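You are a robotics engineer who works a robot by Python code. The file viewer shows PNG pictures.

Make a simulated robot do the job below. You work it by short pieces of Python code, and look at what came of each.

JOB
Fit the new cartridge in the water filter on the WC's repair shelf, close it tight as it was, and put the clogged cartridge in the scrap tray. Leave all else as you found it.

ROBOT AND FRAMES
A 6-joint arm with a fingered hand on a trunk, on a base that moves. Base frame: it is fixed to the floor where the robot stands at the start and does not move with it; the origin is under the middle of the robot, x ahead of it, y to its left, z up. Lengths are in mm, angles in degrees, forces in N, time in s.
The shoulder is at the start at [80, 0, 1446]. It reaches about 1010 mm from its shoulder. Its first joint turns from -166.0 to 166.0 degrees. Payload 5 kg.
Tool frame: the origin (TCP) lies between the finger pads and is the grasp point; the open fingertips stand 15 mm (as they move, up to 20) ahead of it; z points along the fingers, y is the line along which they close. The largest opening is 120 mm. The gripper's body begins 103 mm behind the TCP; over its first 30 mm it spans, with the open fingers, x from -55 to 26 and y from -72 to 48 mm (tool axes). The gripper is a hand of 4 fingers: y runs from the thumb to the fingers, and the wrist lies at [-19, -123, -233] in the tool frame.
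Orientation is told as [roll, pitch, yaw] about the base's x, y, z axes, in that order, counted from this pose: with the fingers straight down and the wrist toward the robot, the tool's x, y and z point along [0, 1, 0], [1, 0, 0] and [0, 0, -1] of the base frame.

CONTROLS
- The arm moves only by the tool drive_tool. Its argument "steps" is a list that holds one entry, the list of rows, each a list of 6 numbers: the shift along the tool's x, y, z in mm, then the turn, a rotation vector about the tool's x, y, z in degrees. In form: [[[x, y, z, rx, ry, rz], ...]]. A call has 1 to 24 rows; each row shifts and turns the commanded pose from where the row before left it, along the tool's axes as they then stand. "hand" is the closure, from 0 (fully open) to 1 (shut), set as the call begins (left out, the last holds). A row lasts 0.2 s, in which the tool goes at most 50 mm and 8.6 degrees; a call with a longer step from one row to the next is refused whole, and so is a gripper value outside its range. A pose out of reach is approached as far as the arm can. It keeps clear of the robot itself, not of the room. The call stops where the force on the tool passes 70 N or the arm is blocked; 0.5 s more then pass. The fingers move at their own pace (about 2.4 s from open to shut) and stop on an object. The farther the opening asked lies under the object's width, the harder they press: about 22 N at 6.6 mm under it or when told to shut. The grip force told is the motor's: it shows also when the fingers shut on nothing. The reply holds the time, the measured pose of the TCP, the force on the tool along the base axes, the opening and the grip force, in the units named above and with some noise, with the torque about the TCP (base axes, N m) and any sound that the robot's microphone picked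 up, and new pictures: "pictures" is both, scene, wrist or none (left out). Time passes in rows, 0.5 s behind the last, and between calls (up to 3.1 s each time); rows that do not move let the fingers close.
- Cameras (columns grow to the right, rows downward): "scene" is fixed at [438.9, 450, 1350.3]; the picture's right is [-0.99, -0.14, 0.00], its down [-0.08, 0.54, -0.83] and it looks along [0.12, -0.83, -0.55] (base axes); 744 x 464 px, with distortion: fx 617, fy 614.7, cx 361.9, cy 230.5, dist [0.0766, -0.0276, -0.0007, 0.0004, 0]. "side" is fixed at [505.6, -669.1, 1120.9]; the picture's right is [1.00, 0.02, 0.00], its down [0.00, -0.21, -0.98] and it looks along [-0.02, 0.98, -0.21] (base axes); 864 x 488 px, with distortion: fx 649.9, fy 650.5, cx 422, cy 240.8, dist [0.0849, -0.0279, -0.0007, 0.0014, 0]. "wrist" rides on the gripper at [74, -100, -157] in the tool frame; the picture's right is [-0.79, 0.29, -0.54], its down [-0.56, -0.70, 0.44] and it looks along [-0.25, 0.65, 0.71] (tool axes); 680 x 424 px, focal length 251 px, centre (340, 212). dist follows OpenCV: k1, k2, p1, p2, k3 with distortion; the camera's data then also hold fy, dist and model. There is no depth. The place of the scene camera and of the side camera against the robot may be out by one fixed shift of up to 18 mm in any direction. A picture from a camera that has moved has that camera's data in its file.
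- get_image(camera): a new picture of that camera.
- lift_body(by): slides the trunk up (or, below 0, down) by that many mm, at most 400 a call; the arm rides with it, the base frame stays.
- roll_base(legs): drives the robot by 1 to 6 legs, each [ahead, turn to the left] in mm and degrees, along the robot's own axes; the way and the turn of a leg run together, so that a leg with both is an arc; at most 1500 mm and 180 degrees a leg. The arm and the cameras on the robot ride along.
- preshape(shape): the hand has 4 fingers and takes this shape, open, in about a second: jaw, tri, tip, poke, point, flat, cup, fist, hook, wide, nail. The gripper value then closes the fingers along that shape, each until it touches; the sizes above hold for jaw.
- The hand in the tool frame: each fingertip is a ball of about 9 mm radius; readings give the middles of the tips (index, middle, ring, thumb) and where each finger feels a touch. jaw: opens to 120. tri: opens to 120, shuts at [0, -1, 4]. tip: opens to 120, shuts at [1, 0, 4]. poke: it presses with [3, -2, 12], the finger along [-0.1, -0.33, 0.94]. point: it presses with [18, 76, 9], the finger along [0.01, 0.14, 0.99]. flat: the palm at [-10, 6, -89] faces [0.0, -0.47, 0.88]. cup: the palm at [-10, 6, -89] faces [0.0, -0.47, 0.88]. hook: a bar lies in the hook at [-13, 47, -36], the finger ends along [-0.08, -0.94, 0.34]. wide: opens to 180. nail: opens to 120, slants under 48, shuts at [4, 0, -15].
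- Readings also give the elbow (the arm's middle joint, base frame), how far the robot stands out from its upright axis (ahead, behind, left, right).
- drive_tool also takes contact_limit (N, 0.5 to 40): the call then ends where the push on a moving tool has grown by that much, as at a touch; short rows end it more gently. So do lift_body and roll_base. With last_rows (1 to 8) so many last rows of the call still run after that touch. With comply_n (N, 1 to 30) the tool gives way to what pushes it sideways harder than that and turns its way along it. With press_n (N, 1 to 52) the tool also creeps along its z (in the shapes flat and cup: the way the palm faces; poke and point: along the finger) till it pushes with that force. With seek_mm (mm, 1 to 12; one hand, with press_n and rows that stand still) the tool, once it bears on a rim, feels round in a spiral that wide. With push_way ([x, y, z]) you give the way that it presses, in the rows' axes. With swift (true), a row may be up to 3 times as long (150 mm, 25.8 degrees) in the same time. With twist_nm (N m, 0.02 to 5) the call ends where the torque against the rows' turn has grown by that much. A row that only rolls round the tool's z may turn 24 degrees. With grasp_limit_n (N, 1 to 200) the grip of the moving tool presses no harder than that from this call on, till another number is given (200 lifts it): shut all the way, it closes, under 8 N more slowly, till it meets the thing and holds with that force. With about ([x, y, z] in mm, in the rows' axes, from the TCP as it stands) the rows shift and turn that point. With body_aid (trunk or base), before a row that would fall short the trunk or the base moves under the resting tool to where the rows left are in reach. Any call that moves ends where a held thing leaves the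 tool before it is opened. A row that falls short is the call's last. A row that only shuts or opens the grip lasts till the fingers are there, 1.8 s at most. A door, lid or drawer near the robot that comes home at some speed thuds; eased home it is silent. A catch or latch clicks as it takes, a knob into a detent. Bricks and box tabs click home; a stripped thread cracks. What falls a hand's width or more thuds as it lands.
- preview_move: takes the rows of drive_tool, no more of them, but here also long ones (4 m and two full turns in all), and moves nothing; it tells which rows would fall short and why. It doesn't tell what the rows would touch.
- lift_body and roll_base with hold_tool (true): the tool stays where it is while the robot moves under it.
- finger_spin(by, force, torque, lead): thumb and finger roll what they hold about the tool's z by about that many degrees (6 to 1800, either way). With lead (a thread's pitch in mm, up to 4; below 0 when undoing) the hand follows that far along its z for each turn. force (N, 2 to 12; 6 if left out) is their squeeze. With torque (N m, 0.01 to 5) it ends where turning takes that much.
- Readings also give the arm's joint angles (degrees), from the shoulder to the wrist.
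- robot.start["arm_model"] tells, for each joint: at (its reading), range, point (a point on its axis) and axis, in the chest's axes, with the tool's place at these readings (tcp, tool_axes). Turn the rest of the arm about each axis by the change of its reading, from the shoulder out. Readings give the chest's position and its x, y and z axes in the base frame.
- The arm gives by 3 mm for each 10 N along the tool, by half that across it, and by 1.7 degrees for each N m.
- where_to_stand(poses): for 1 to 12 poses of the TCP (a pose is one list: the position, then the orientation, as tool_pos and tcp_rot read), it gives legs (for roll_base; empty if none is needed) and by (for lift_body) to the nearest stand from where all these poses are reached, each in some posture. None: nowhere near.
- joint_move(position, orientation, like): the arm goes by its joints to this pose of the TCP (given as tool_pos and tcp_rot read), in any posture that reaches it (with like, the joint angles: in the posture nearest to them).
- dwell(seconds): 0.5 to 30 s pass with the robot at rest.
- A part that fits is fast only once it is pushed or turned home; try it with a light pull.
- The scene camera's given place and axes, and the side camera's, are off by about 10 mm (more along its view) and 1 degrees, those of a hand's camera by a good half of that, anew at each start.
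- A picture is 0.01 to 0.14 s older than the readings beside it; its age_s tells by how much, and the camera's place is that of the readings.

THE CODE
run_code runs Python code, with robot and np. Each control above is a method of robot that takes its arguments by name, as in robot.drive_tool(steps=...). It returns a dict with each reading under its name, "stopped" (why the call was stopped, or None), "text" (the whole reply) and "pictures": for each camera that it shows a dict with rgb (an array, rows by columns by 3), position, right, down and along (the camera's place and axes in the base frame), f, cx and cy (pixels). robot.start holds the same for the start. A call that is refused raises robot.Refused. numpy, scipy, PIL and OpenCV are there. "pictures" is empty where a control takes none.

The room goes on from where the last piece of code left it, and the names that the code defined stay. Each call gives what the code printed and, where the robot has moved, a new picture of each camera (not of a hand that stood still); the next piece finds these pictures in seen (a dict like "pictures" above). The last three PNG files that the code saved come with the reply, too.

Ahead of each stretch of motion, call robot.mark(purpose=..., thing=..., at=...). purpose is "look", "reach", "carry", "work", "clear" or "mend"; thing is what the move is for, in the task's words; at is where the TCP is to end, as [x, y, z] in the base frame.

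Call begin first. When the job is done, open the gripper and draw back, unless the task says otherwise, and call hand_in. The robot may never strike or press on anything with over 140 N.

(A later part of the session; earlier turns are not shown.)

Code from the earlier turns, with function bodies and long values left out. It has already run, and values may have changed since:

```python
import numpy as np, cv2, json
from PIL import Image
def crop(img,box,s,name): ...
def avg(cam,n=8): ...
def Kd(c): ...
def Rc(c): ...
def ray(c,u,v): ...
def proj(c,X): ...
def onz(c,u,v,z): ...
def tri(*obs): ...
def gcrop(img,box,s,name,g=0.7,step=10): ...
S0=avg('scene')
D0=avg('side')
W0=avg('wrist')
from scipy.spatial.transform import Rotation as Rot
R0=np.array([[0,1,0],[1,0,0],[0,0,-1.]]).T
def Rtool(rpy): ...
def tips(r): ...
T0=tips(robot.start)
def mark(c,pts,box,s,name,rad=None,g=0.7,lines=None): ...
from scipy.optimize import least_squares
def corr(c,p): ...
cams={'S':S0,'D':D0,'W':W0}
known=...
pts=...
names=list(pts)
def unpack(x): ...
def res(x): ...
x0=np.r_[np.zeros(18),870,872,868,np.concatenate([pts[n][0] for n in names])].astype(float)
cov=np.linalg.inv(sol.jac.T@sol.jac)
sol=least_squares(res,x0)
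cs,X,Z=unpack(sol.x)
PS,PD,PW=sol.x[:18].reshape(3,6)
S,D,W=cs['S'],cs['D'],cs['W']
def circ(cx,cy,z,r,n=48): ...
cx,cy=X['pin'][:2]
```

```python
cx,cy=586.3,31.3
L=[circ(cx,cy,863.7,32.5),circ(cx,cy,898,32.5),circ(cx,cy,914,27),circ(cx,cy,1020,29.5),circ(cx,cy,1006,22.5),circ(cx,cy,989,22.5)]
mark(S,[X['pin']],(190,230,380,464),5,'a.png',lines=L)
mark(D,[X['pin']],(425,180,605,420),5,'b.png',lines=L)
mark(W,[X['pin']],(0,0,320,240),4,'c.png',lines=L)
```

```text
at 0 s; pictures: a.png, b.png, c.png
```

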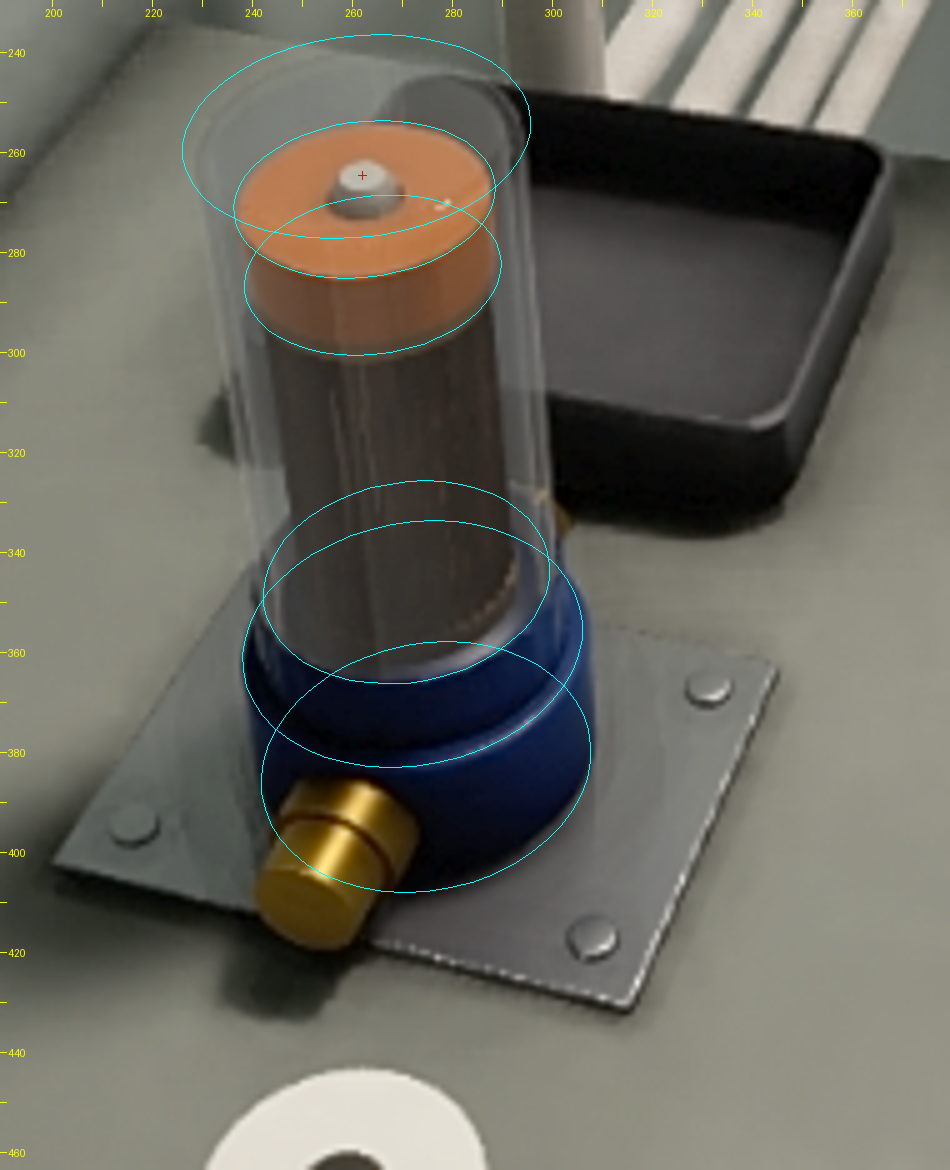

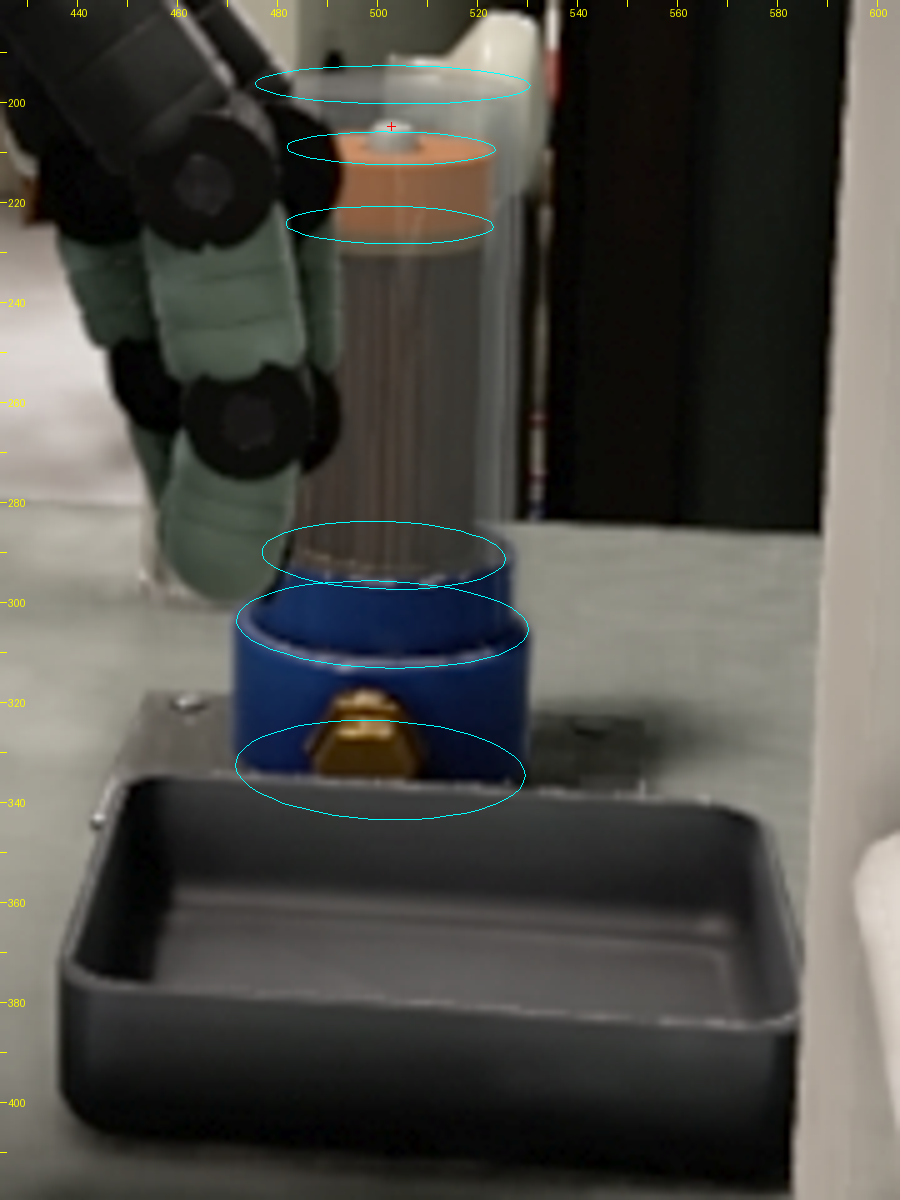

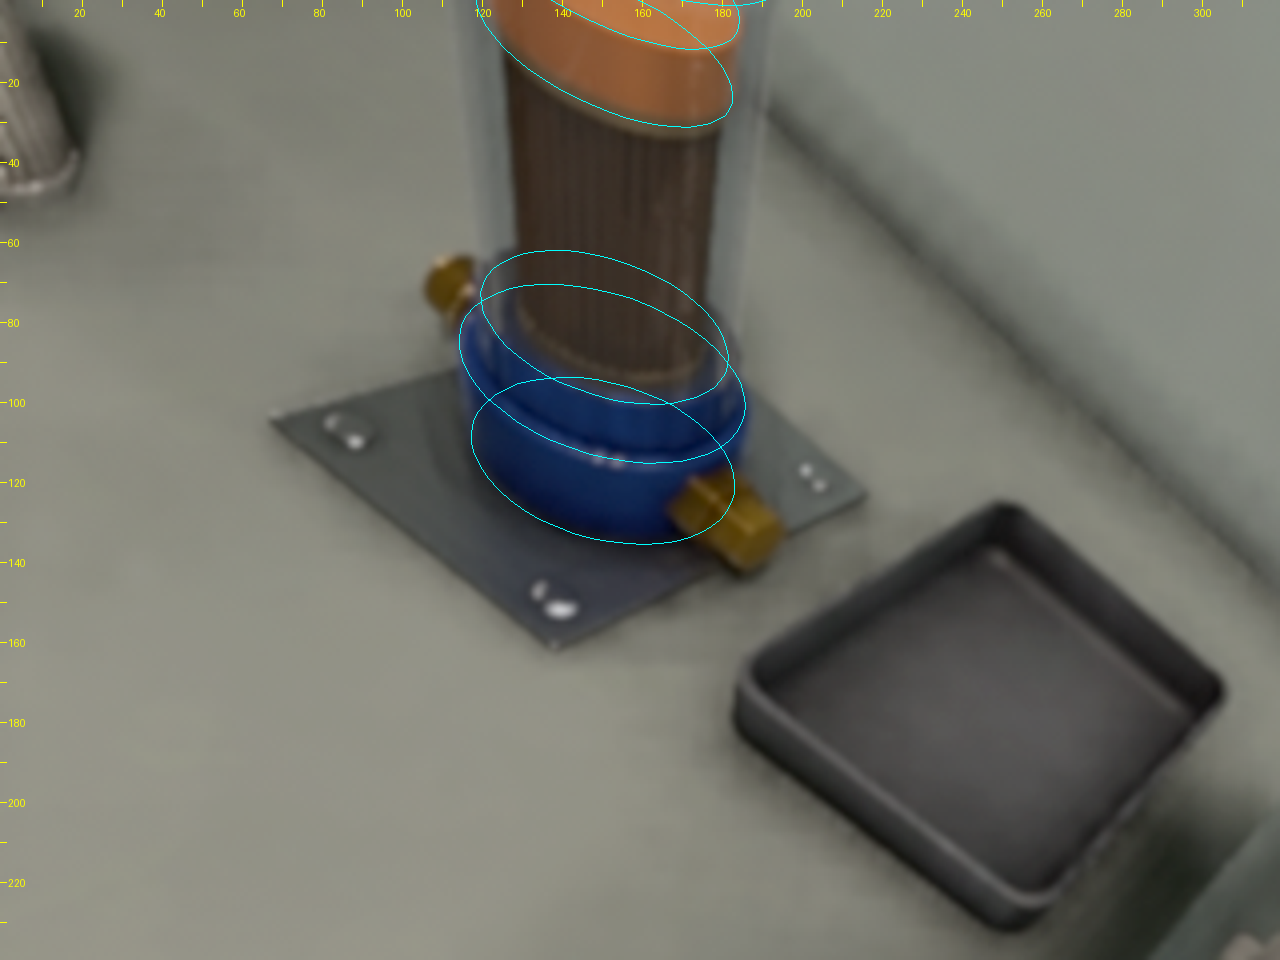

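```python
AM=robot.start['arm_model']
def fk(q,chest=np.array([-1,.5,1446.8])):
    R=np.eye(3);t=np.zeros(3);P=[]
    for i in range(7):
        p=np.array(AM['point'][i]);a=np.array(AM['axis'][i])
        P.append(R@p+t+chest)
        if np.linalg.norm(a)<.5: continue
        Ri=Rot.from_rotvec(a/np.linalg.norm(a)*np.radians(q[i]-AM['at'][i])).as_matrix()
        t=t+R@(p-Ri@p);R=R@Ri
    return R@np.array(AM['tcp'])+t+chest,R@np.array(AM['tool_axes']).T,np.array(P)
idx=[0,1,3,4,5,6]
def ik(p,R,q0,chest=np.array([-1,.5,1446.8])):
    def f(x):
        q=np.zeros(7);q[idx]=x;a,b,_=fk(q,chest)
        return np.r_[a-p,200*Rot.from_matrix(b@R.T).as_rotvec()]
    s=least_squares(f,np.array(q0)[idx]);q=np.zeros(7);q[idx]=s.x;return q,s.cost
np.set_printoptions(suppress=True,linewidth=160)
for dz in (0,110):
  ch=np.array([-1,.5,1446.8+dz])
  for sgn in (1,-1):
    q=np.array(AM['at'])
    for yaw in range(0,sgn*181,sgn*20):
        q,c=ik(np.array([586,31,1000.]),Rtool([0,0,yaw]),q,ch)
        P=fk(q,ch)[2]
        print(dz,yaw,q[idx].round(0),round(c,2),'elbow',P[3].round(0),'wrist',P[5].round(0))
for z in (930,936,942): print(z,onz(S,258.5,465.5,z).round(1),onz(S,261,443,z).round(1))
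print(onz(W,8,48,860.7),onz(W,19,38,860.7),onz(D,453,296,860.7))
print('tray',[onz(W,u,v,890).round(0) for u,v in[(184,169),(250,124),(306,171),(256,227)]],[onz(S,u,v,890).round(0) for u,v in[(348,316),(368,258)]])
```

```text
0 0 [ -2.   8. 121.  -1. -92.   1.] 0.0 elbow [ 175.    3. 1049.] wrist [ 463.   11. 1233.]
0 20 [  4.  10. 118.  14. -94. -19.] 0.0 elbow [ 187.   -8. 1053.] wrist [ 477.  -29. 1233.]
0 40 [  9.  14. 113.  27. -99. -37.] 0.0 elbow [ 212.  -19. 1061.] wrist [ 504.  -63. 1233.]
0 60 [  11.   19.  105.   36. -106.  -54.] 0.0 elbow [ 244.  -30. 1074.] wrist [ 541.  -85. 1233.]
0 80 [  11.   24.   97.   41. -115.  -71.] 0.0 elbow [ 278.  -36. 1091.] wrist [ 584.  -94. 1233.]
0 100 [   9.   30.   88.   43. -123.  -87.] 0.0 elbow [ 311.  -36. 1112.] wrist [ 627.  -87. 1233.]
0 120 [   6.   34.   79.   39. -130. -105.] 0.0 elbow [ 339.  -29. 1133.] wrist [ 664.  -66. 1233.]
0 140 [   3.   38.   72.   32. -137. -125.] 0.0 elbow [ 361.  -15. 1151.] wrist [ 693.  -33. 1233.]
0 160 [  -1.   41.   68.   20. -142. -147.] 0.0 elbow [ 373.    4. 1163.] wrist [ 708.    7. 1233.]
0 180 [  -5.   41.   67.    5. -145. -173.] 0.0 elbow [ 375.   24. 1165.] wrist [ 709.   50. 1233.]
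0 0 [ -2.   8. 121.  -1. -92.   1.] 0.0 elbow [ 175.    3. 1049.] wrist [ 463.   11. 1233.]
0 -20 [ -8.   9. 120. -16. -95.  22.] 0.0 elbow [ 177.   14. 1050.] wrist [ 464.   55. 1233.]
0 -40 [ -13.   11.  116.  -30. -102.   40.] 0.0 elbow [ 195.   28. 1056.] wrist [ 479.   95. 1233.]
0 -60 [ -17.   16.  110.  -39. -111.   58.] 0.0 elbow [ 221.   43. 1066.] wrist [ 508.  128. 1233.]
0 -80 [ -18.   21.  102.  -44. -120.   74.] 0.0 elbow [ 253.   56. 1081.] wrist [ 545.  149. 1233.]
0 -100 [ -17.   27.   93.  -44. -129.   92.] 0.0 elbow [ 287.   64. 1100.] wrist [ 588.  155. 1233.]
0 -120 [ -15.   32.   84.  -38. -137.  111.] 0.0 elbow [ 318.   64. 1121.] wrist [ 631.  147. 1233.]
0 -140 [ -12.   36.   76.  -28. -142.  134.] 0.0 elbow [ 345.   57. 1142.] wrist [ 668.  125. 1233.]
0 -160 [  -8.   40.   70.  -12. -145.  161.] 0.0 elbow [ 365.   43. 1158.] wrist [ 695.   91. 1233.]
0 -180 [  -5.   41.   67.    5. -145.  187.] 0.0 elbow [ 375.   24. 1165.] wrist [ 709.   50. 1233.]
110 0 [ -2.   2. 108.  -1. -73.   2.] 0.0 elbow [ 131.    2. 1151.] wrist [ 463.   11. 1233.]
110 20 [  4.   4. 106.  15. -76. -23.] 0.0 elbow [ 145.   -4. 1153.] wrist [ 477.  -29. 1233.]
110 40 [  8.   8. 101.  27. -83. -46.] 0.0 elbow [ 174.  -14. 1159.] wrist [ 504.  -63. 1233.]
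110 60 [ 11.  14.  93.  35. -92. -64.] 0.0 elbow [ 211.  -24. 1171.] wrist [ 541.  -85. 1233.]
110 80 [  11.   20.   84.   38. -102.  -82.] 0.0 elbow [ 251.  -31. 1187.] wrist [ 584.  -94. 1233.]
110 100 [   9.   26.   75.   37. -110.  -99.] 0.0 elbow [ 290.  -33. 1208.] wrist [ 627.  -87. 1233.]
110 120 [   6.   32.   65.   33. -117. -117.] 0.0 elbow [ 324.  -27. 1231.] wrist [ 664.  -66. 1233.]
110 140 [   3.   36.   57.   25. -122. -135.] 0.0 elbow [ 352.  -14. 1253.] wrist [ 693.  -33. 1233.]
110 160 [  -1.   40.   51.   15. -125. -155.] 0.0 elbow [ 368.    4. 1268.] wrist [ 708.    7. 1233.]
110 180 [  -5.   40.   50.    3. -127. -174.] 0.0 elbow [ 370.   24. 1271.] wrist [ 709.   50. 1233.]
110 0 [ -2.   2. 108.  -1. -73.   2.] 0.0 elbow [ 131.    2. 1151.] wrist [ 463.   11. 1233.]
110 -20 [ -8.   2. 108. -17. -77.  27.] 0.0 elbow [ 135.    8. 1152.] wrist [ 464.   55. 1233.]
110 -40 [-13.   6. 104. -29. -86.  49.] 0.0 elbow [ 155.   19. 1156.] wrist [ 479.   95. 1233.]
110 -60 [-17.  10.  98. -36. -97.  68.] 0.0 elbow [ 186.   32. 1164.] wrist [ 508.  128. 1233.]
110 -80 [ -18.   16.   89.  -39. -107.   86.] 0.0 elbow [ 224.   47. 1177.] wrist [ 545.  149. 1233.]
110 -100 [ -17.   23.   80.  -37. -116.  104.] 0.0 elbow [ 263.   57. 1196.] wrist [ 588.  155. 1233.]
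110 -120 [ -15.   29.   70.  -31. -123.  123.] 0.0 elbow [ 300.   59. 1218.] wrist [ 631.  147. 1233.]
110 -140 [ -12.   34.   61.  -21. -127.  144.] 0.0 elbow [ 333.   54. 1241.] wrist [ 668.  125. 1233.]
110 -160 [  -8.   38.   54.   -9. -128.  165.] 0.0 elbow [ 358.   42. 1260.] wrist [ 695.   91. 1233.]
110 -180 [  -5.   40.   50.    3. -127.  186.] 0.0 elbow [ 370.   24. 1271.] wrist [ 709.   50. 1233.]
930 [557.3 169.7 930. ] [560.9 150.5 930. ]
936 [555.6 173.8 936. ] [559.1 154.8 936. ]
942 [553.9 177.8 942. ] [557.3 159.1 942. ]
[556.37068082 160.84760934 860.7       ] [574.51284171 168.81627895 860.7       ] [535.23882038 185.62281582 860.7       ]
tray [array([529., -49., 890.]), array([648., -61., 890.]), array([ 637., -162.,  890.]), array([ 515., -147.,  890.])] [array([524., -46., 890.]), array([ 517., -152.,  890.])]
at 0 s; pictures: none, as the robot has not moved
```

```python
def az(c,u,v):
    o,r=ray(c,u,v); return o[:2],r[:2]/np.linalg.norm(r[:2])
def inter(a,b):
    t=np.linalg.solve(np.c_[a[1],-b[1]],b[0]-a[0]); return (a[0]+t[0]*a[1]).round(0)
print(az(S,2,125),az(S,122,462))
for u in (463,487,495): print('door',u,inter(az(S,60,295),az(D,u,100)))
print('radiator',inter(az(S,289,130),az(D,620,200)))
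print('shelf far corner',onz(D,381,277,860.7),onz(D,588,286,860.7),'wall',onz(S,95,376,860.7), 'front',onz(S,468,462,860.7))
L=[circ(556,174,936,21.5),circ(556,174,860.7,21.5),circ(556,174,936,7.5)]
mark(S,[],(210,420,310,464),8,'a.png',lines=L)
mark(W,[],(0,0,80,80),8,'b.png',lines=L)
mark(D,[],(430,220,510,310),8,'c.png',lines=L)
```

```text
(array([442.10306491, 442.76025787]), array([ 0.63764336, -0.77033171])) (array([442.10306491, 442.76025787]), array([ 0.63512671, -0.77240796]))
door 463 [551. 312.]
door 487 [584. 273.]
door 495 [594. 261.]
radiator [ 633. -259.]
shelf far corner [426.99687507 284.9206242  860.7       ] [729.25738408 237.88449948 860.7       ] wall [767.8479459   44.26950233 860.7       ] front [396.18544199  94.26386244 860.7       ]
at 0 s; pictures: a.png, b.png, c.png
```

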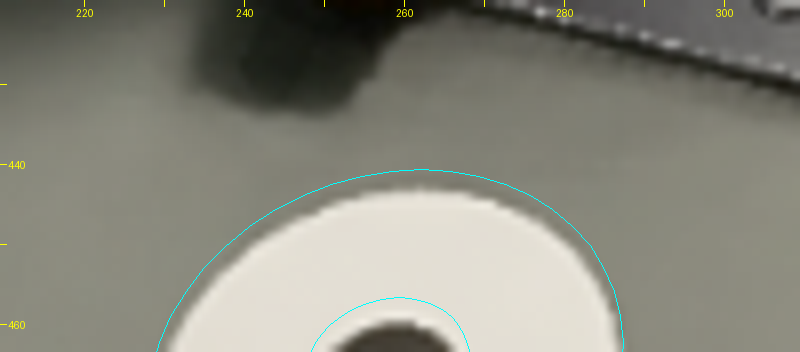

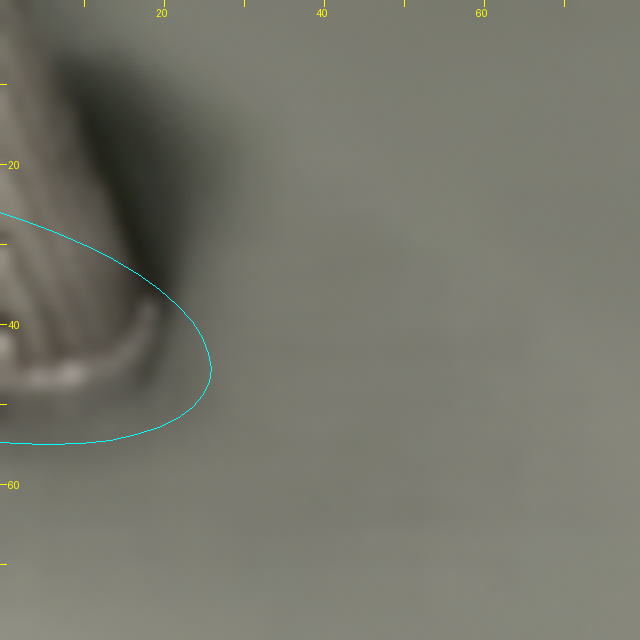

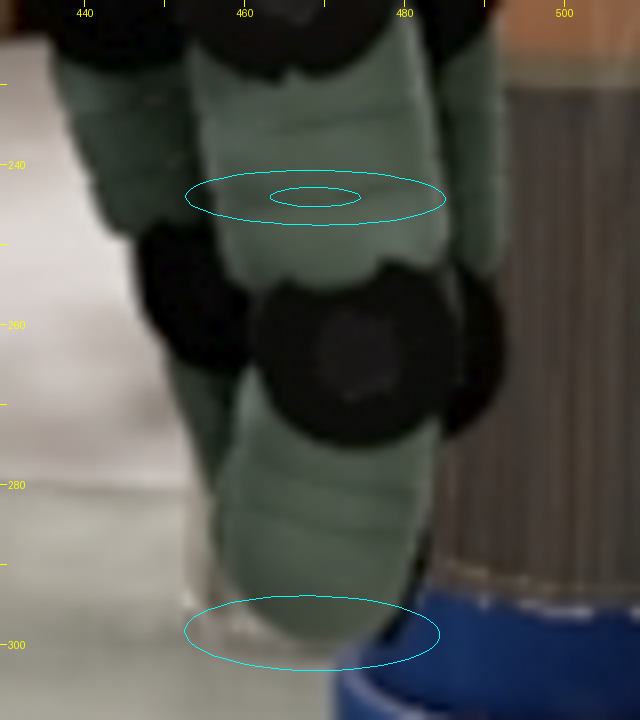

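```python
from scipy.interpolate import CubicSpline, PchipInterpolator
LOG=[]
last=robot.start
def show(r,keys=None):
    print(' | '.join(l for l in r['text'].split('\n') if not l.startswith(('trunk','robot x','stands','chest','elbow','shape'))))
def call(fn,quiet=False,**k):
    global last
    r=getattr(robot,fn)(**k); last=r; LOG.append((fn,k,{a:b for a,b in r.items() if a!='pictures'}))
    if not quiet: show(r)
    return r
def pose(r=None):
    r=r or last; return np.array(r['tool_pos'],float),Rtool(r['tcp_rot'])
def rows_from(ps,Rs):
    rows=[]
    for i in range(1,len(ps)):
        d=Rs[i-1].T@(ps[i]-ps[i-1]); w=np.degrees(Rot.from_matrix(Rs[i-1].T@Rs[i]).as_rotvec())
        rows.append([float(x) for x in np.r_[d,w]])
    return rows
def path(wps,rpy,n=None,start=None,vmax=40,rspan=(0,1)):
    p0,Ra=start or pose(); Rb=Rtool(rpy) if rpy is not None else Ra
    P=np.array([p0]+[np.array(w,float) for w in wps])
    s=np.r_[0,np.cumsum(np.maximum(np.linalg.norm(np.diff(P,axis=0),axis=1),1e-3))]
    f=PchipInterpolator(s,P); w=Rot.from_matrix(Rb@Ra.T).as_rotvec()
    for m in ([n] if n else range(2,25)):
        t=np.linspace(0,1,m+1); u=0.45*t+0.55*(1-np.cos(np.pi*t))/2
        ps=f(u*s[-1]); ur=np.clip((u-rspan[0])/(rspan[1]-rspan[0]),0,1)
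        Rs=[Rot.from_rotvec(w*x).as_matrix()@Ra for x in ur]
        rows=rows_from(ps,Rs); a=np.array(rows)
        if np.linalg.norm(a[:,:3],axis=1).max()<=vmax and np.linalg.norm(a[:,3:],axis=1).max()<=8.4: break
    return rows
robot.mark(purpose='reach',thing='filter bowl',at=[586,31,1000])
call('lift_body',by=105)
call('preshape',shape='tri')
rows=path([(560,-40,1085),(586,31.3,1045)],[0,0,-80])
print(len(rows)); print(robot.preview_move(steps=[rows])['text'])
```

```text
clock: 1.9 | tool_pos: [469.2, -213.7, 1101.9] | tcp_rot: [0.0, 0.0, 0.0] | force: [-0.6, -0.3, 0.3] | wrist_torque: [0.01, 0.02, -0.02] | finger_gap: 119.7 | gripper_force: 0.0 | fingertips: [[7.6, 67.9, 3.9], [-14.3, 69.3, 5.8], [-35.6, 69.2, -0.3], [-0.1, -67.9, 2.1]] | joint angles: [41.1, 4.1, 0.0, 125.6, 23.6, -99.3, -30.8]
clock: 2.8 | tool_pos: [470.3, -213.5, 1102.3] | tcp_rot: [0.0, 0.0, 0.0] | force: [-0.3, -0.2, 0.6] | wrist_torque: [-0.02, 0.0, 0.0] | finger_gap: 118.7 | gripper_force: 0.0 | fingertips: [[10.7, 68.0, 4.3], [-10.7, 68.9, 4.7], [-32.9, -9.0, -60.0], [-0.5, -69.8, 1.6]] | joint angles: [41.1, 4.2, 0.0, 125.7, 23.6, -99.4, -30.7]
13
every row is in reach
fingertips at the last pose, as now bent (base frame): [[608.0, -33.0, 1041.0], [587.0, -38.0, 1040.0], [552.0, 35.0, 1105.0], [574.0, 101.0, 1043.0]]
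at 3 s; pictures: scene, wrist, side
```

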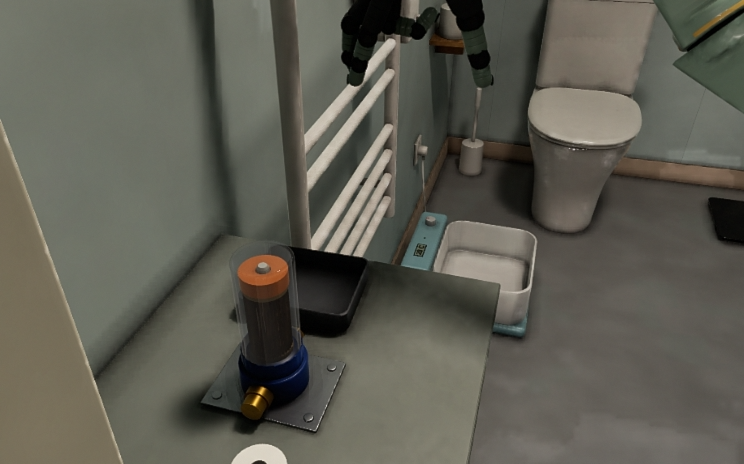

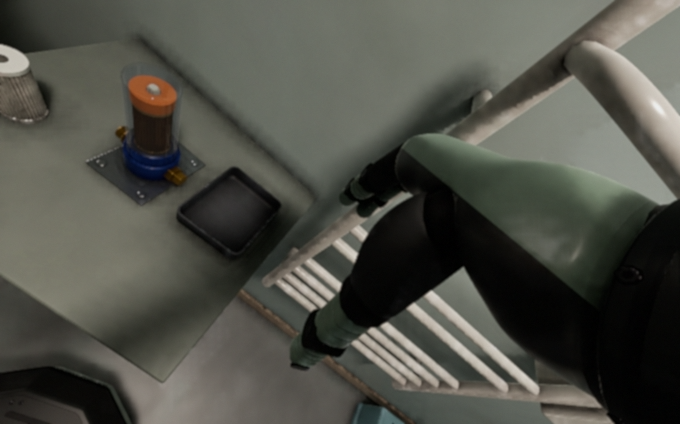

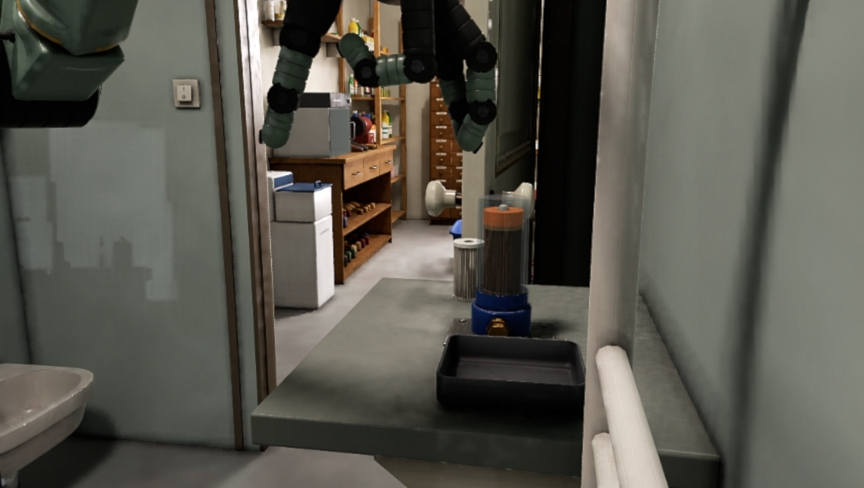

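```python
S1=avg('scene');D1=avg('side');W1=avg('wrist'); r1=last; T1=tips(last)
Sx,Dx,Wx=corr(S1,PS),corr(D1,PD),corr(W1,PW)
L=[circ(556,183,942,21.5),circ(556,183,860.7,21.5),circ(556,183,942,6.5),circ(cx,cy,898,32.5),circ(cx,cy,1006,22),circ(cx,cy,1019,28.5)]
mark(Wx,[X[n] for n in names],(0,30,230,220),5,'a.png',lines=L)
mark(Dx,list(T1),(250,100,560,340),4,'b.png',lines=L,rad=9)
mark(Sx,list(T1),(330,30,510,110),6,'c.png',rad=9)
```

```text
at 3 s; pictures: a.png, b.png, c.png
```

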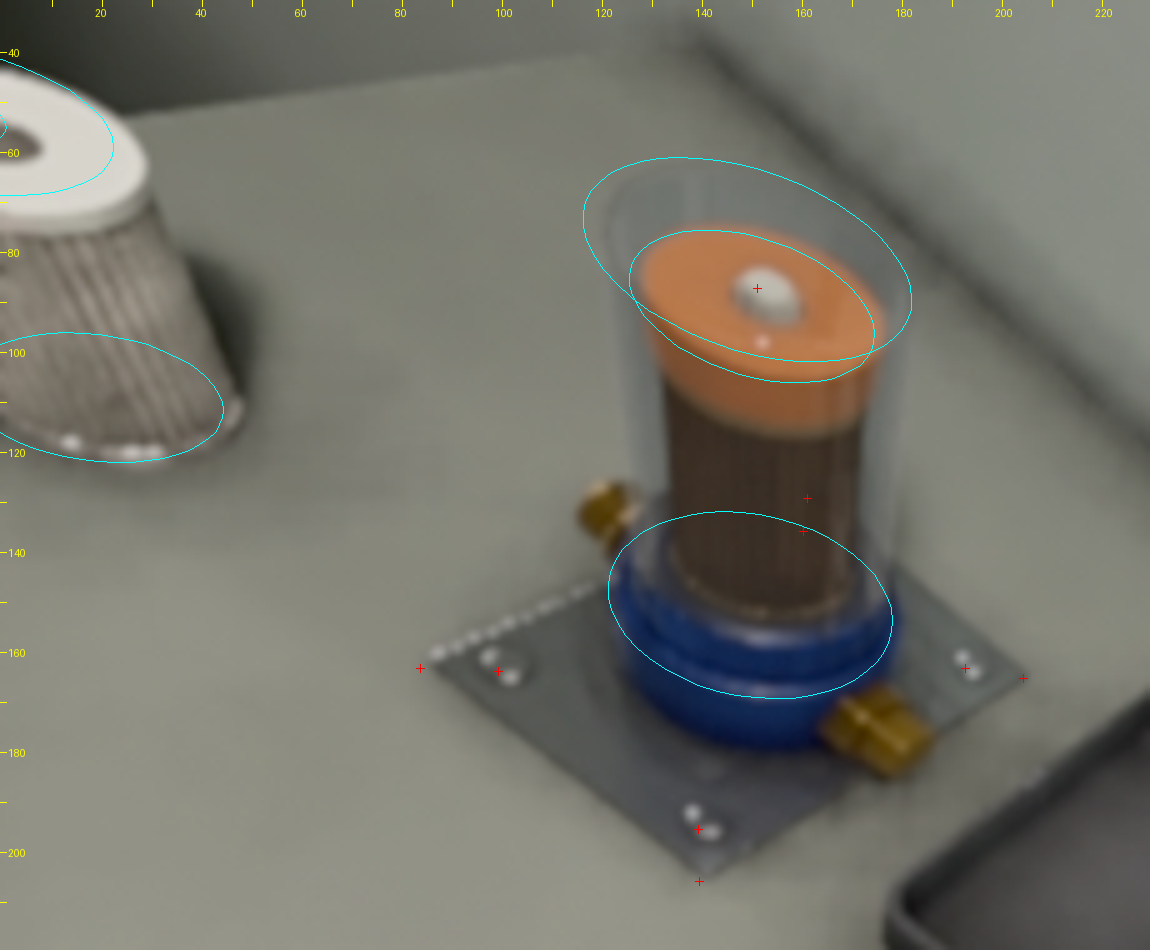

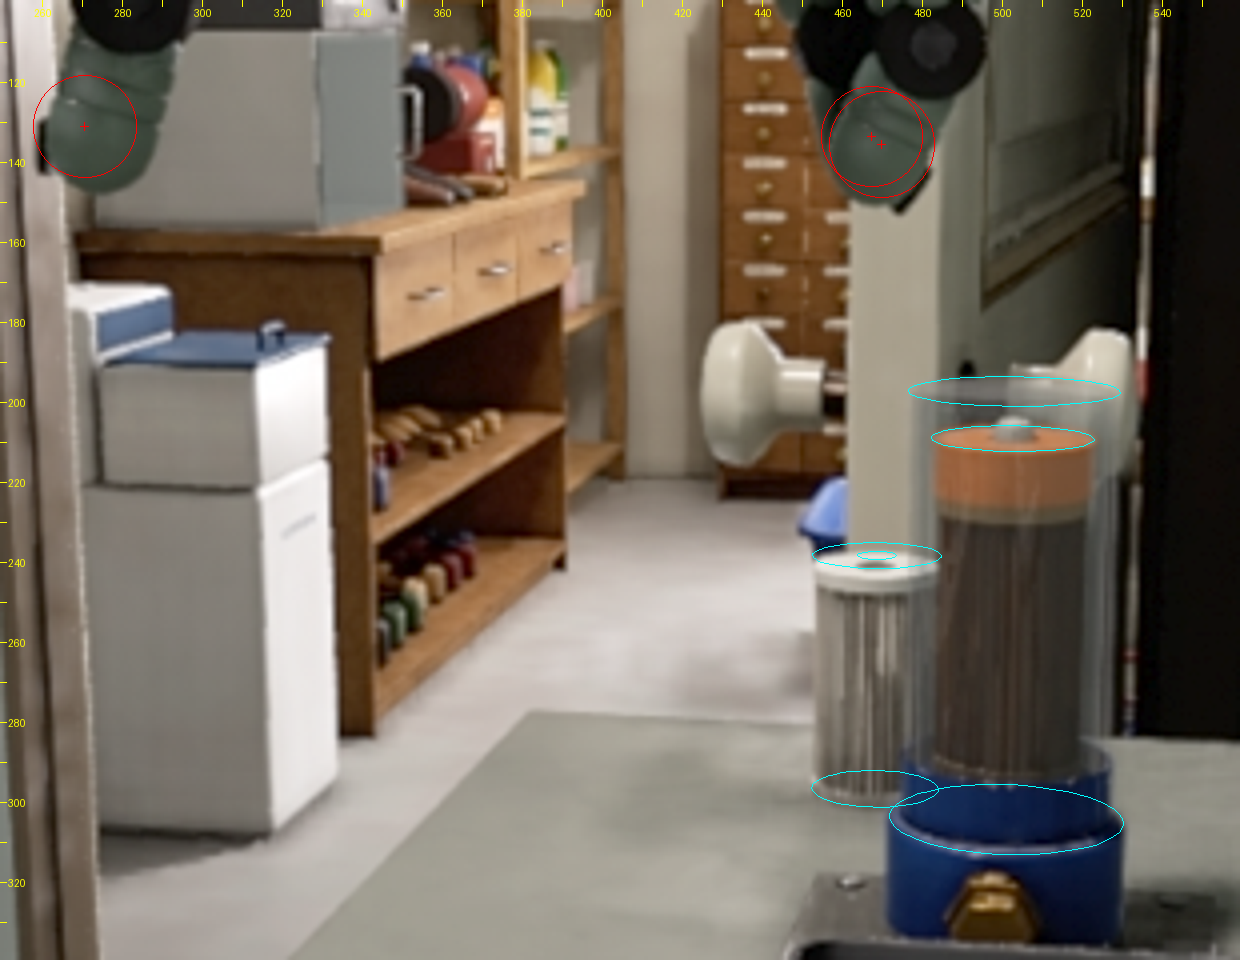

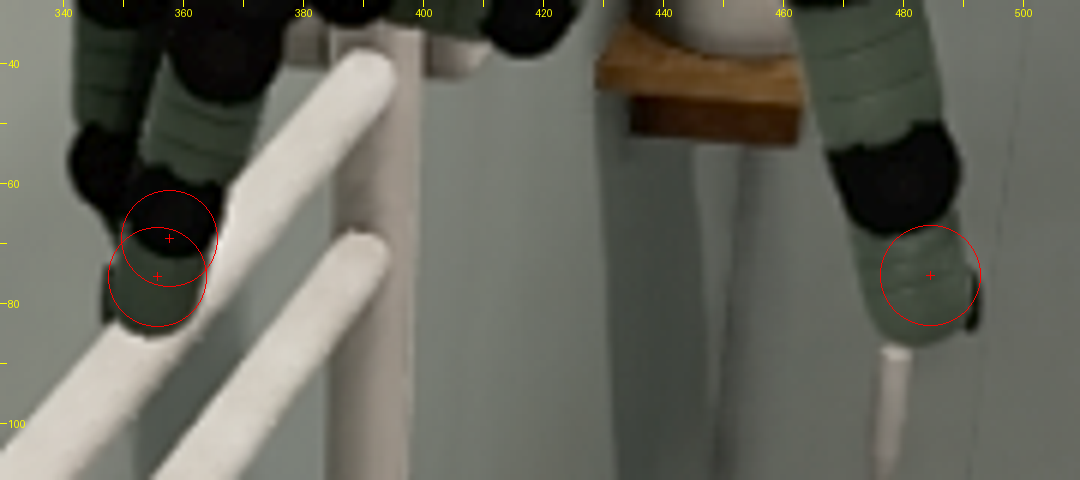

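```python
rows=path([(558,-45,1090),(586.3,30.5,1052),(586.3,30.5,1000)],[0,0,-80],rspan=(0,0.85))
print(len(rows)); 
r=call('drive_tool',steps=[rows],hand=0.25)
S2=avg('scene',5);D2=avg('side',5);W2=avg('wrist',5); r2=last; T2=tips(last)
L=[circ(cx,cy,898,32.5),circ(cx,cy,1006,22),circ(cx,cy,1019,28.5)]
mark(corr(W2,PW),list(T2)+[X[n] for n in names],(170,130,450,424),4,'a.png',lines=L)
mark(corr(D2,PD),list(T2),(420,130,600,340),5,'b.png',lines=L,rad=9)
mark(corr(S2,PS),list(T2),(180,170,360,400),5,'c.png',rad=9,lines=L)
```

```text
15
clock: 6.2 | tool_pos: [585.8, 32.3, 999.0] | tcp_rot: [-0.1, -0.1, -80.3] | force: [-0.8, -0.3, -0.7] | wrist_torque: [0.05, 0.0, 0.03] | finger_gap: 88.7 | gripper_force: 0.1 | fingertips: [[10.5, 52.3, 4.8], [-11.2, 53.6, 4.9], [-32.6, -8.6, -66.3], [0.3, -54.2, 3.2]] | joint angles: [-17.9, 16.5, 0.0, 90.3, -39.1, -108.2, 86.0] | joints allow a turn about the tool's z of: [10.0, -190.0]
at 6 s; pictures: scene, wrist, side, a.png, b.png, c.png
```

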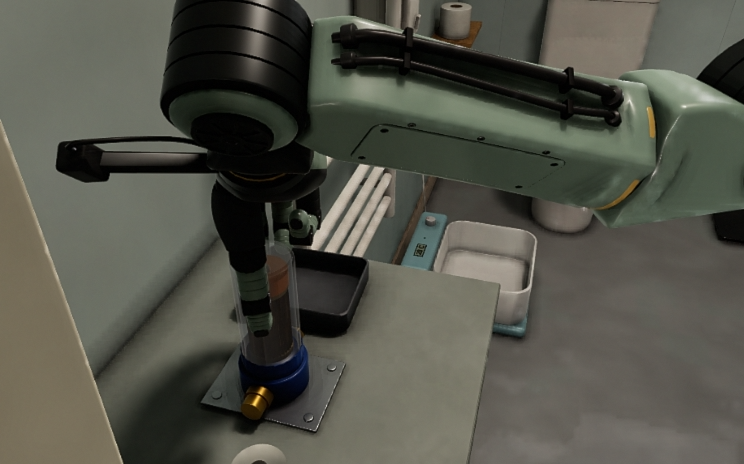

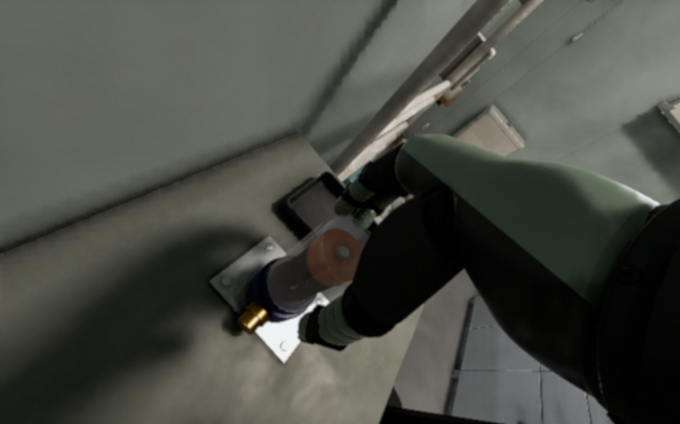

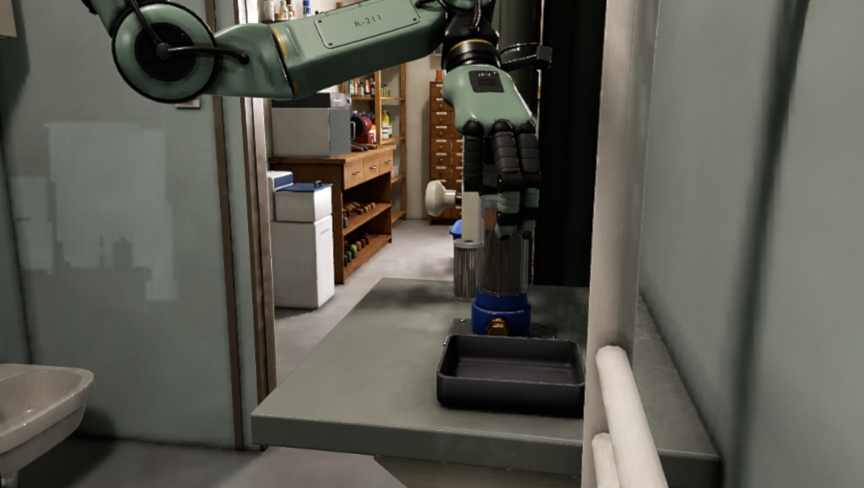

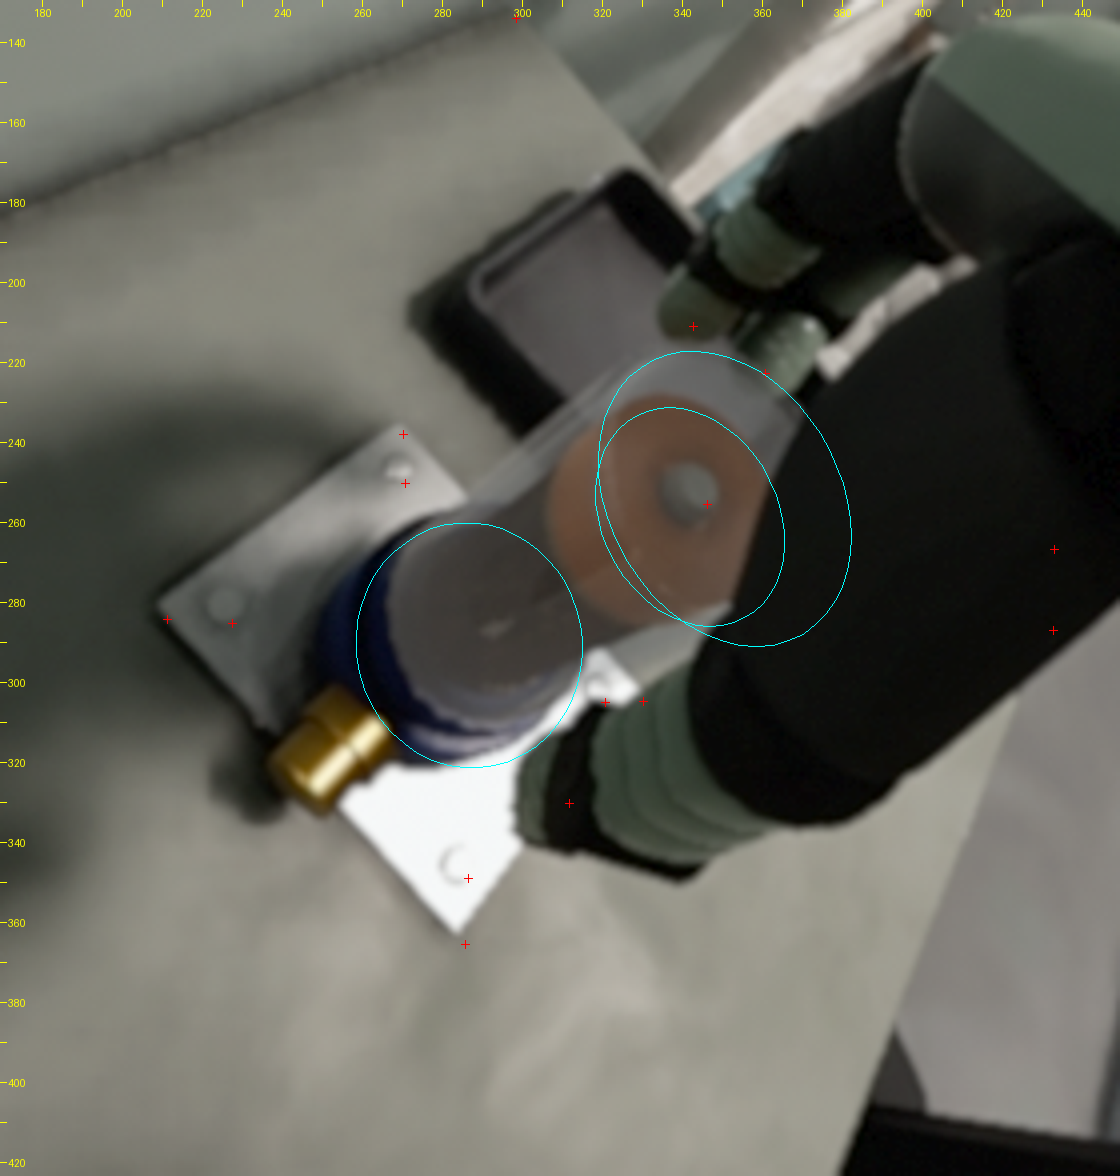

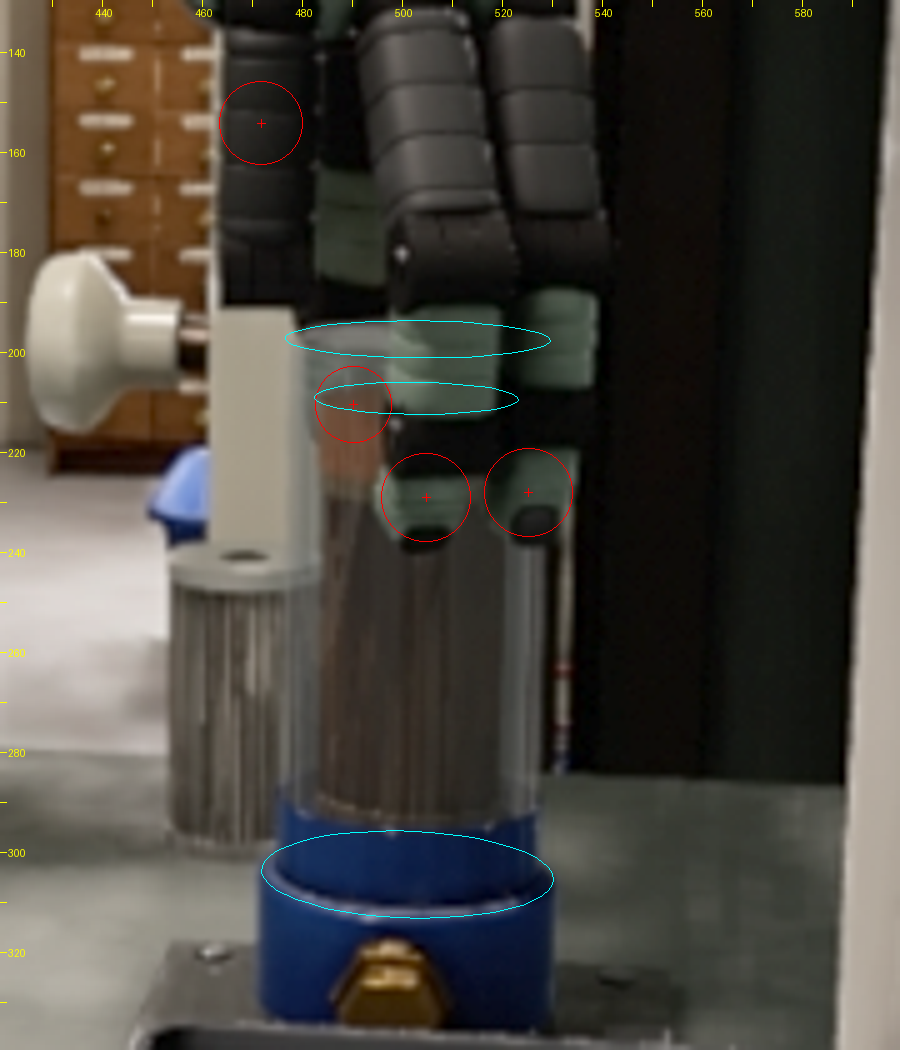

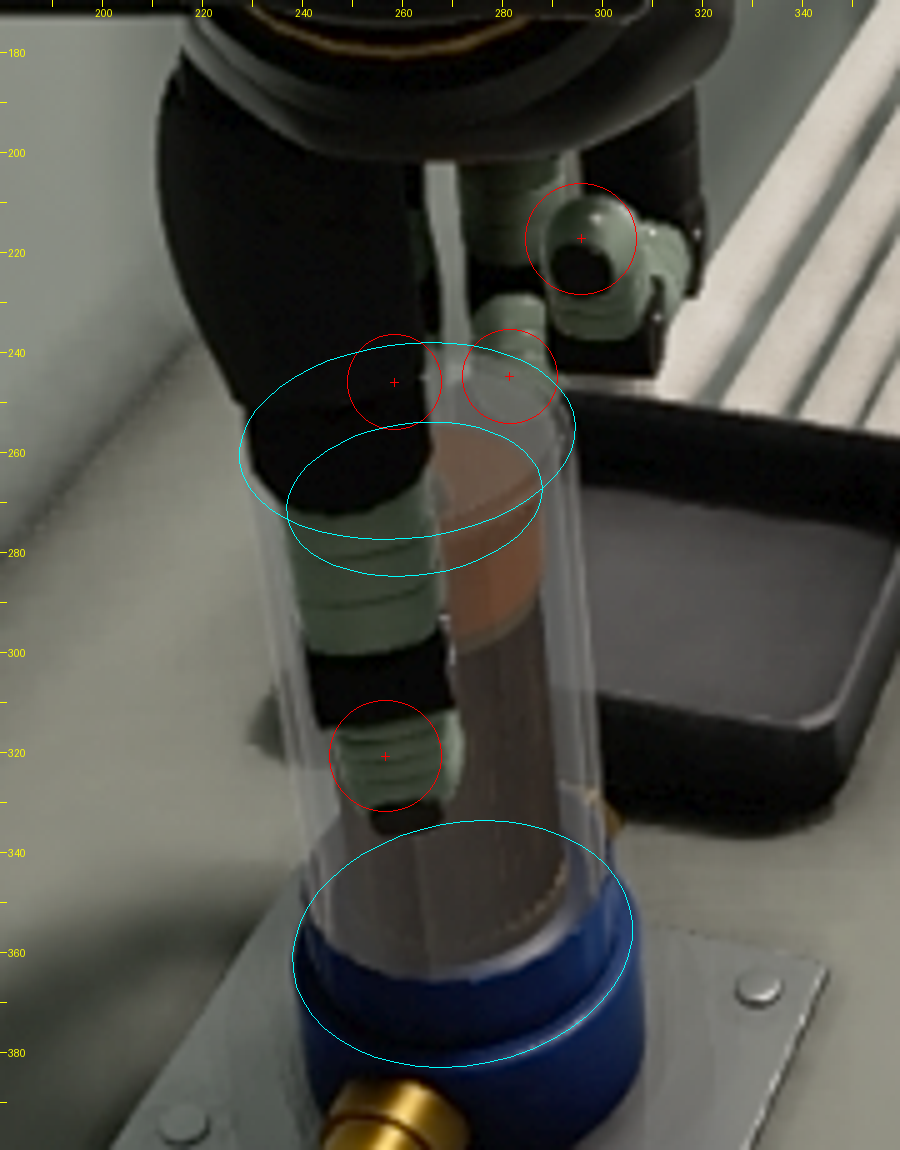

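```python
views={'S':(S0,'S'),'D':(D0,'D'),'W':(W0,'W'),'W1':(W1,'W'),'W2':(W2,'W')}
known+=[('S',T1[3],(483,78.5),1.5),('S',T1[0],(355,77.5),1.5),('D',T1[3],(274.5,134.5),1.5),('D',T1[1],(469,137.5),1.5),
 ('S',T2[3],(259.5,322.5),1.5),('D',T2[0],(526,229.5),1.5),('D',T2[1],(504,230),1.5),('W2',T2[0],(342.5,206.5),2)]
add={'W1':{'pin':(152.5,86.5),'c1':(85,161.5),'c2':(140.5,205),'c4':(204.5,164.5),'s1':(100.5,162.8),'s2':(140.3,194.5),'s4':(193,162.5)},
'W2':{'pin':(342,251.5),'c3':(209,280.5),'c4':(269,235),'c1':(283.5,362.5),'s3':(225.5,281),'s4':(269,246.8),'s1':(284,345.5),'s2':(319,301)}}
for k,dd in add.items():
    for n,uv in dd.items(): pts[n][2].append((k,)+uv)
pts['nc']=([556,178,939],None,[('S',259,466.5),('D',468.3,240.5),('W1',0.5,57.5)])
def bundle(verbose=True):
    global PS,PD,PW,X,Z,CS
    names=list(pts); wv=[k for k in views if views[k][1]=='W']
    n0=21+6*len(wv)
    def unpack(x):
        pp=dict(zip('SDW',x[:18].reshape(3,6)));cs={}
        for k,(c,t) in views.items():
            p=pp[t].copy()
            if t=='W': i=wv.index(k); p=p+x[21+6*i:27+6*i]
            cs[k]=corr(c,p)
        return cs,{n:x[n0+3*i:n0+3+3*i] for i,n in enumerate(names)},dict(zip('psh',x[18:21]))
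    def res(x):
        cs,X,Z=unpack(x); r=[]
        for i,(sp,sa) in enumerate([(12,1),(12,1),(5,.6)]): r+=list(x[6*i:6*i+3]/sp)+list(x[6*i+3:6*i+6]/sa)
        for i in range(len(wv)): r+=list(x[21+6*i:24+6*i]/.7)+list(x[24+6*i:27+6*i]/.12)
        for k,P,uv,s in known: r+=list((proj(cs[k],P)[0]-uv)/s)
        for n in names:
            _,pl,ob=pts[n]
            for k,u,v in ob: r+=list((proj(cs[k],X[n])[0]-(u,v))/(1.5 if n=='h2' else .7))
            if pl: r.append((X[n][2]-Z[pl])/.3)
        r+=list((X['c1']+X['c4']-X['c2']-X['c3'])[:2]/.5)+list((X['s1']+X['s4']-X['s2']-X['s3'])[:2]/.5)
        r+=list(((X['c1']+X['c4'])/2-X['pin'])[:2]/1)
        r.append((X['c1']-X['c2'])@(X['c1']-X['c3'])/100/.5)
        return np.array(r)
    x0=np.r_[np.zeros(18),863,865,860,np.zeros(6*len(wv)),np.concatenate([pts[n][0] for n in names])].astype(float)
    sol=least_squares(res,x0,loss='soft_l1'); CS,X,Z=unpack(sol.x); PS,PD,PW=sol.x[:18].reshape(3,6)
    print(sol.cost,sol.x[:18].reshape(3,6).round(2),Z, np.abs(res(sol.x)).max())
    print(sol.x[21:n0].reshape(-1,6).round(2))
    for n in names: print(n,X[n].round(1))
bundle()
```

```text
24.2242305163986 [[-7.77  5.21 10.89  0.87 -0.78 -0.24]
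 [12.81  2.06 -9.08 -0.31  0.29 -0.31]
 [ 4.79  3.13 -6.27  0.23  0.08 -0.32]] {'p': np.float64(863.5993626883364), 's': np.float64(865.6020293958293), 'h': np.float64(860.1770244201352)} 2.138821914187872
[[-0.11 -0.45  0.24 -0.03 -0.03 -0.12]
 [-0.1  -0.03 -0.36 -0.05  0.05  0.05]
 [ 0.3   0.61  0.01  0.13 -0.01  0.03]]
c1 [536.   83.9 863.6]
c2 [522.2  -3.1 863.6]
c3 [653.   65.4 863.6]
c4 [639.  -21.5 863.6]
s1 [545.5  71.  865.6]
s2 [534.5   6.6 865.6]
s3 [639.8  56.5 865.6]
s4 [628.6  -7.7 865.6]
pin [ 588.2   31.8 1011.2]
h1 [ 356.3 -161.5  860.2]
h2 [ 726.2 -219.9  860.2]
nc [557.1 177.8 940.5]
at 6 s; pictures: none, as the robot has not moved
```

```python
AX=np.array([587.8,31.6])
rows=path([(AX[0],AX[1],999.5)],[0,0,-80],n=2)+[[0]*6]*5
r=call('drive_tool',steps=[rows],hand=1.0)
```

```text
clock: 8.1 | tool_pos: [588.6, 29.6, 1000.2] | tcp_rot: [0.0, -0.2, -79.8] | force: [0.6, -2.9, 1.1] | mean force: [0.08, -0.16, 0.2] | wrist_torque: [0.0, -0.01, 0.0] | finger_gap: 52.6 | gripper_force: 7.3 | fingertips: [[11.0, 32.2, 4.2], [-10.8, 34.1, 4.4], [-32.6, -8.6, -66.3], [0.0, -40.2, 2.9]] | touch: [[9.8, 25.8, 5.5], -, -, -] | joint angles: [-17.6, 16.6, 0.0, 90.2, -39.0, -107.8, 85.3] | joints allow a turn about the tool's z of: [10.0, -190.0]
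at 8 s; pictures: scene, wrist, side
```

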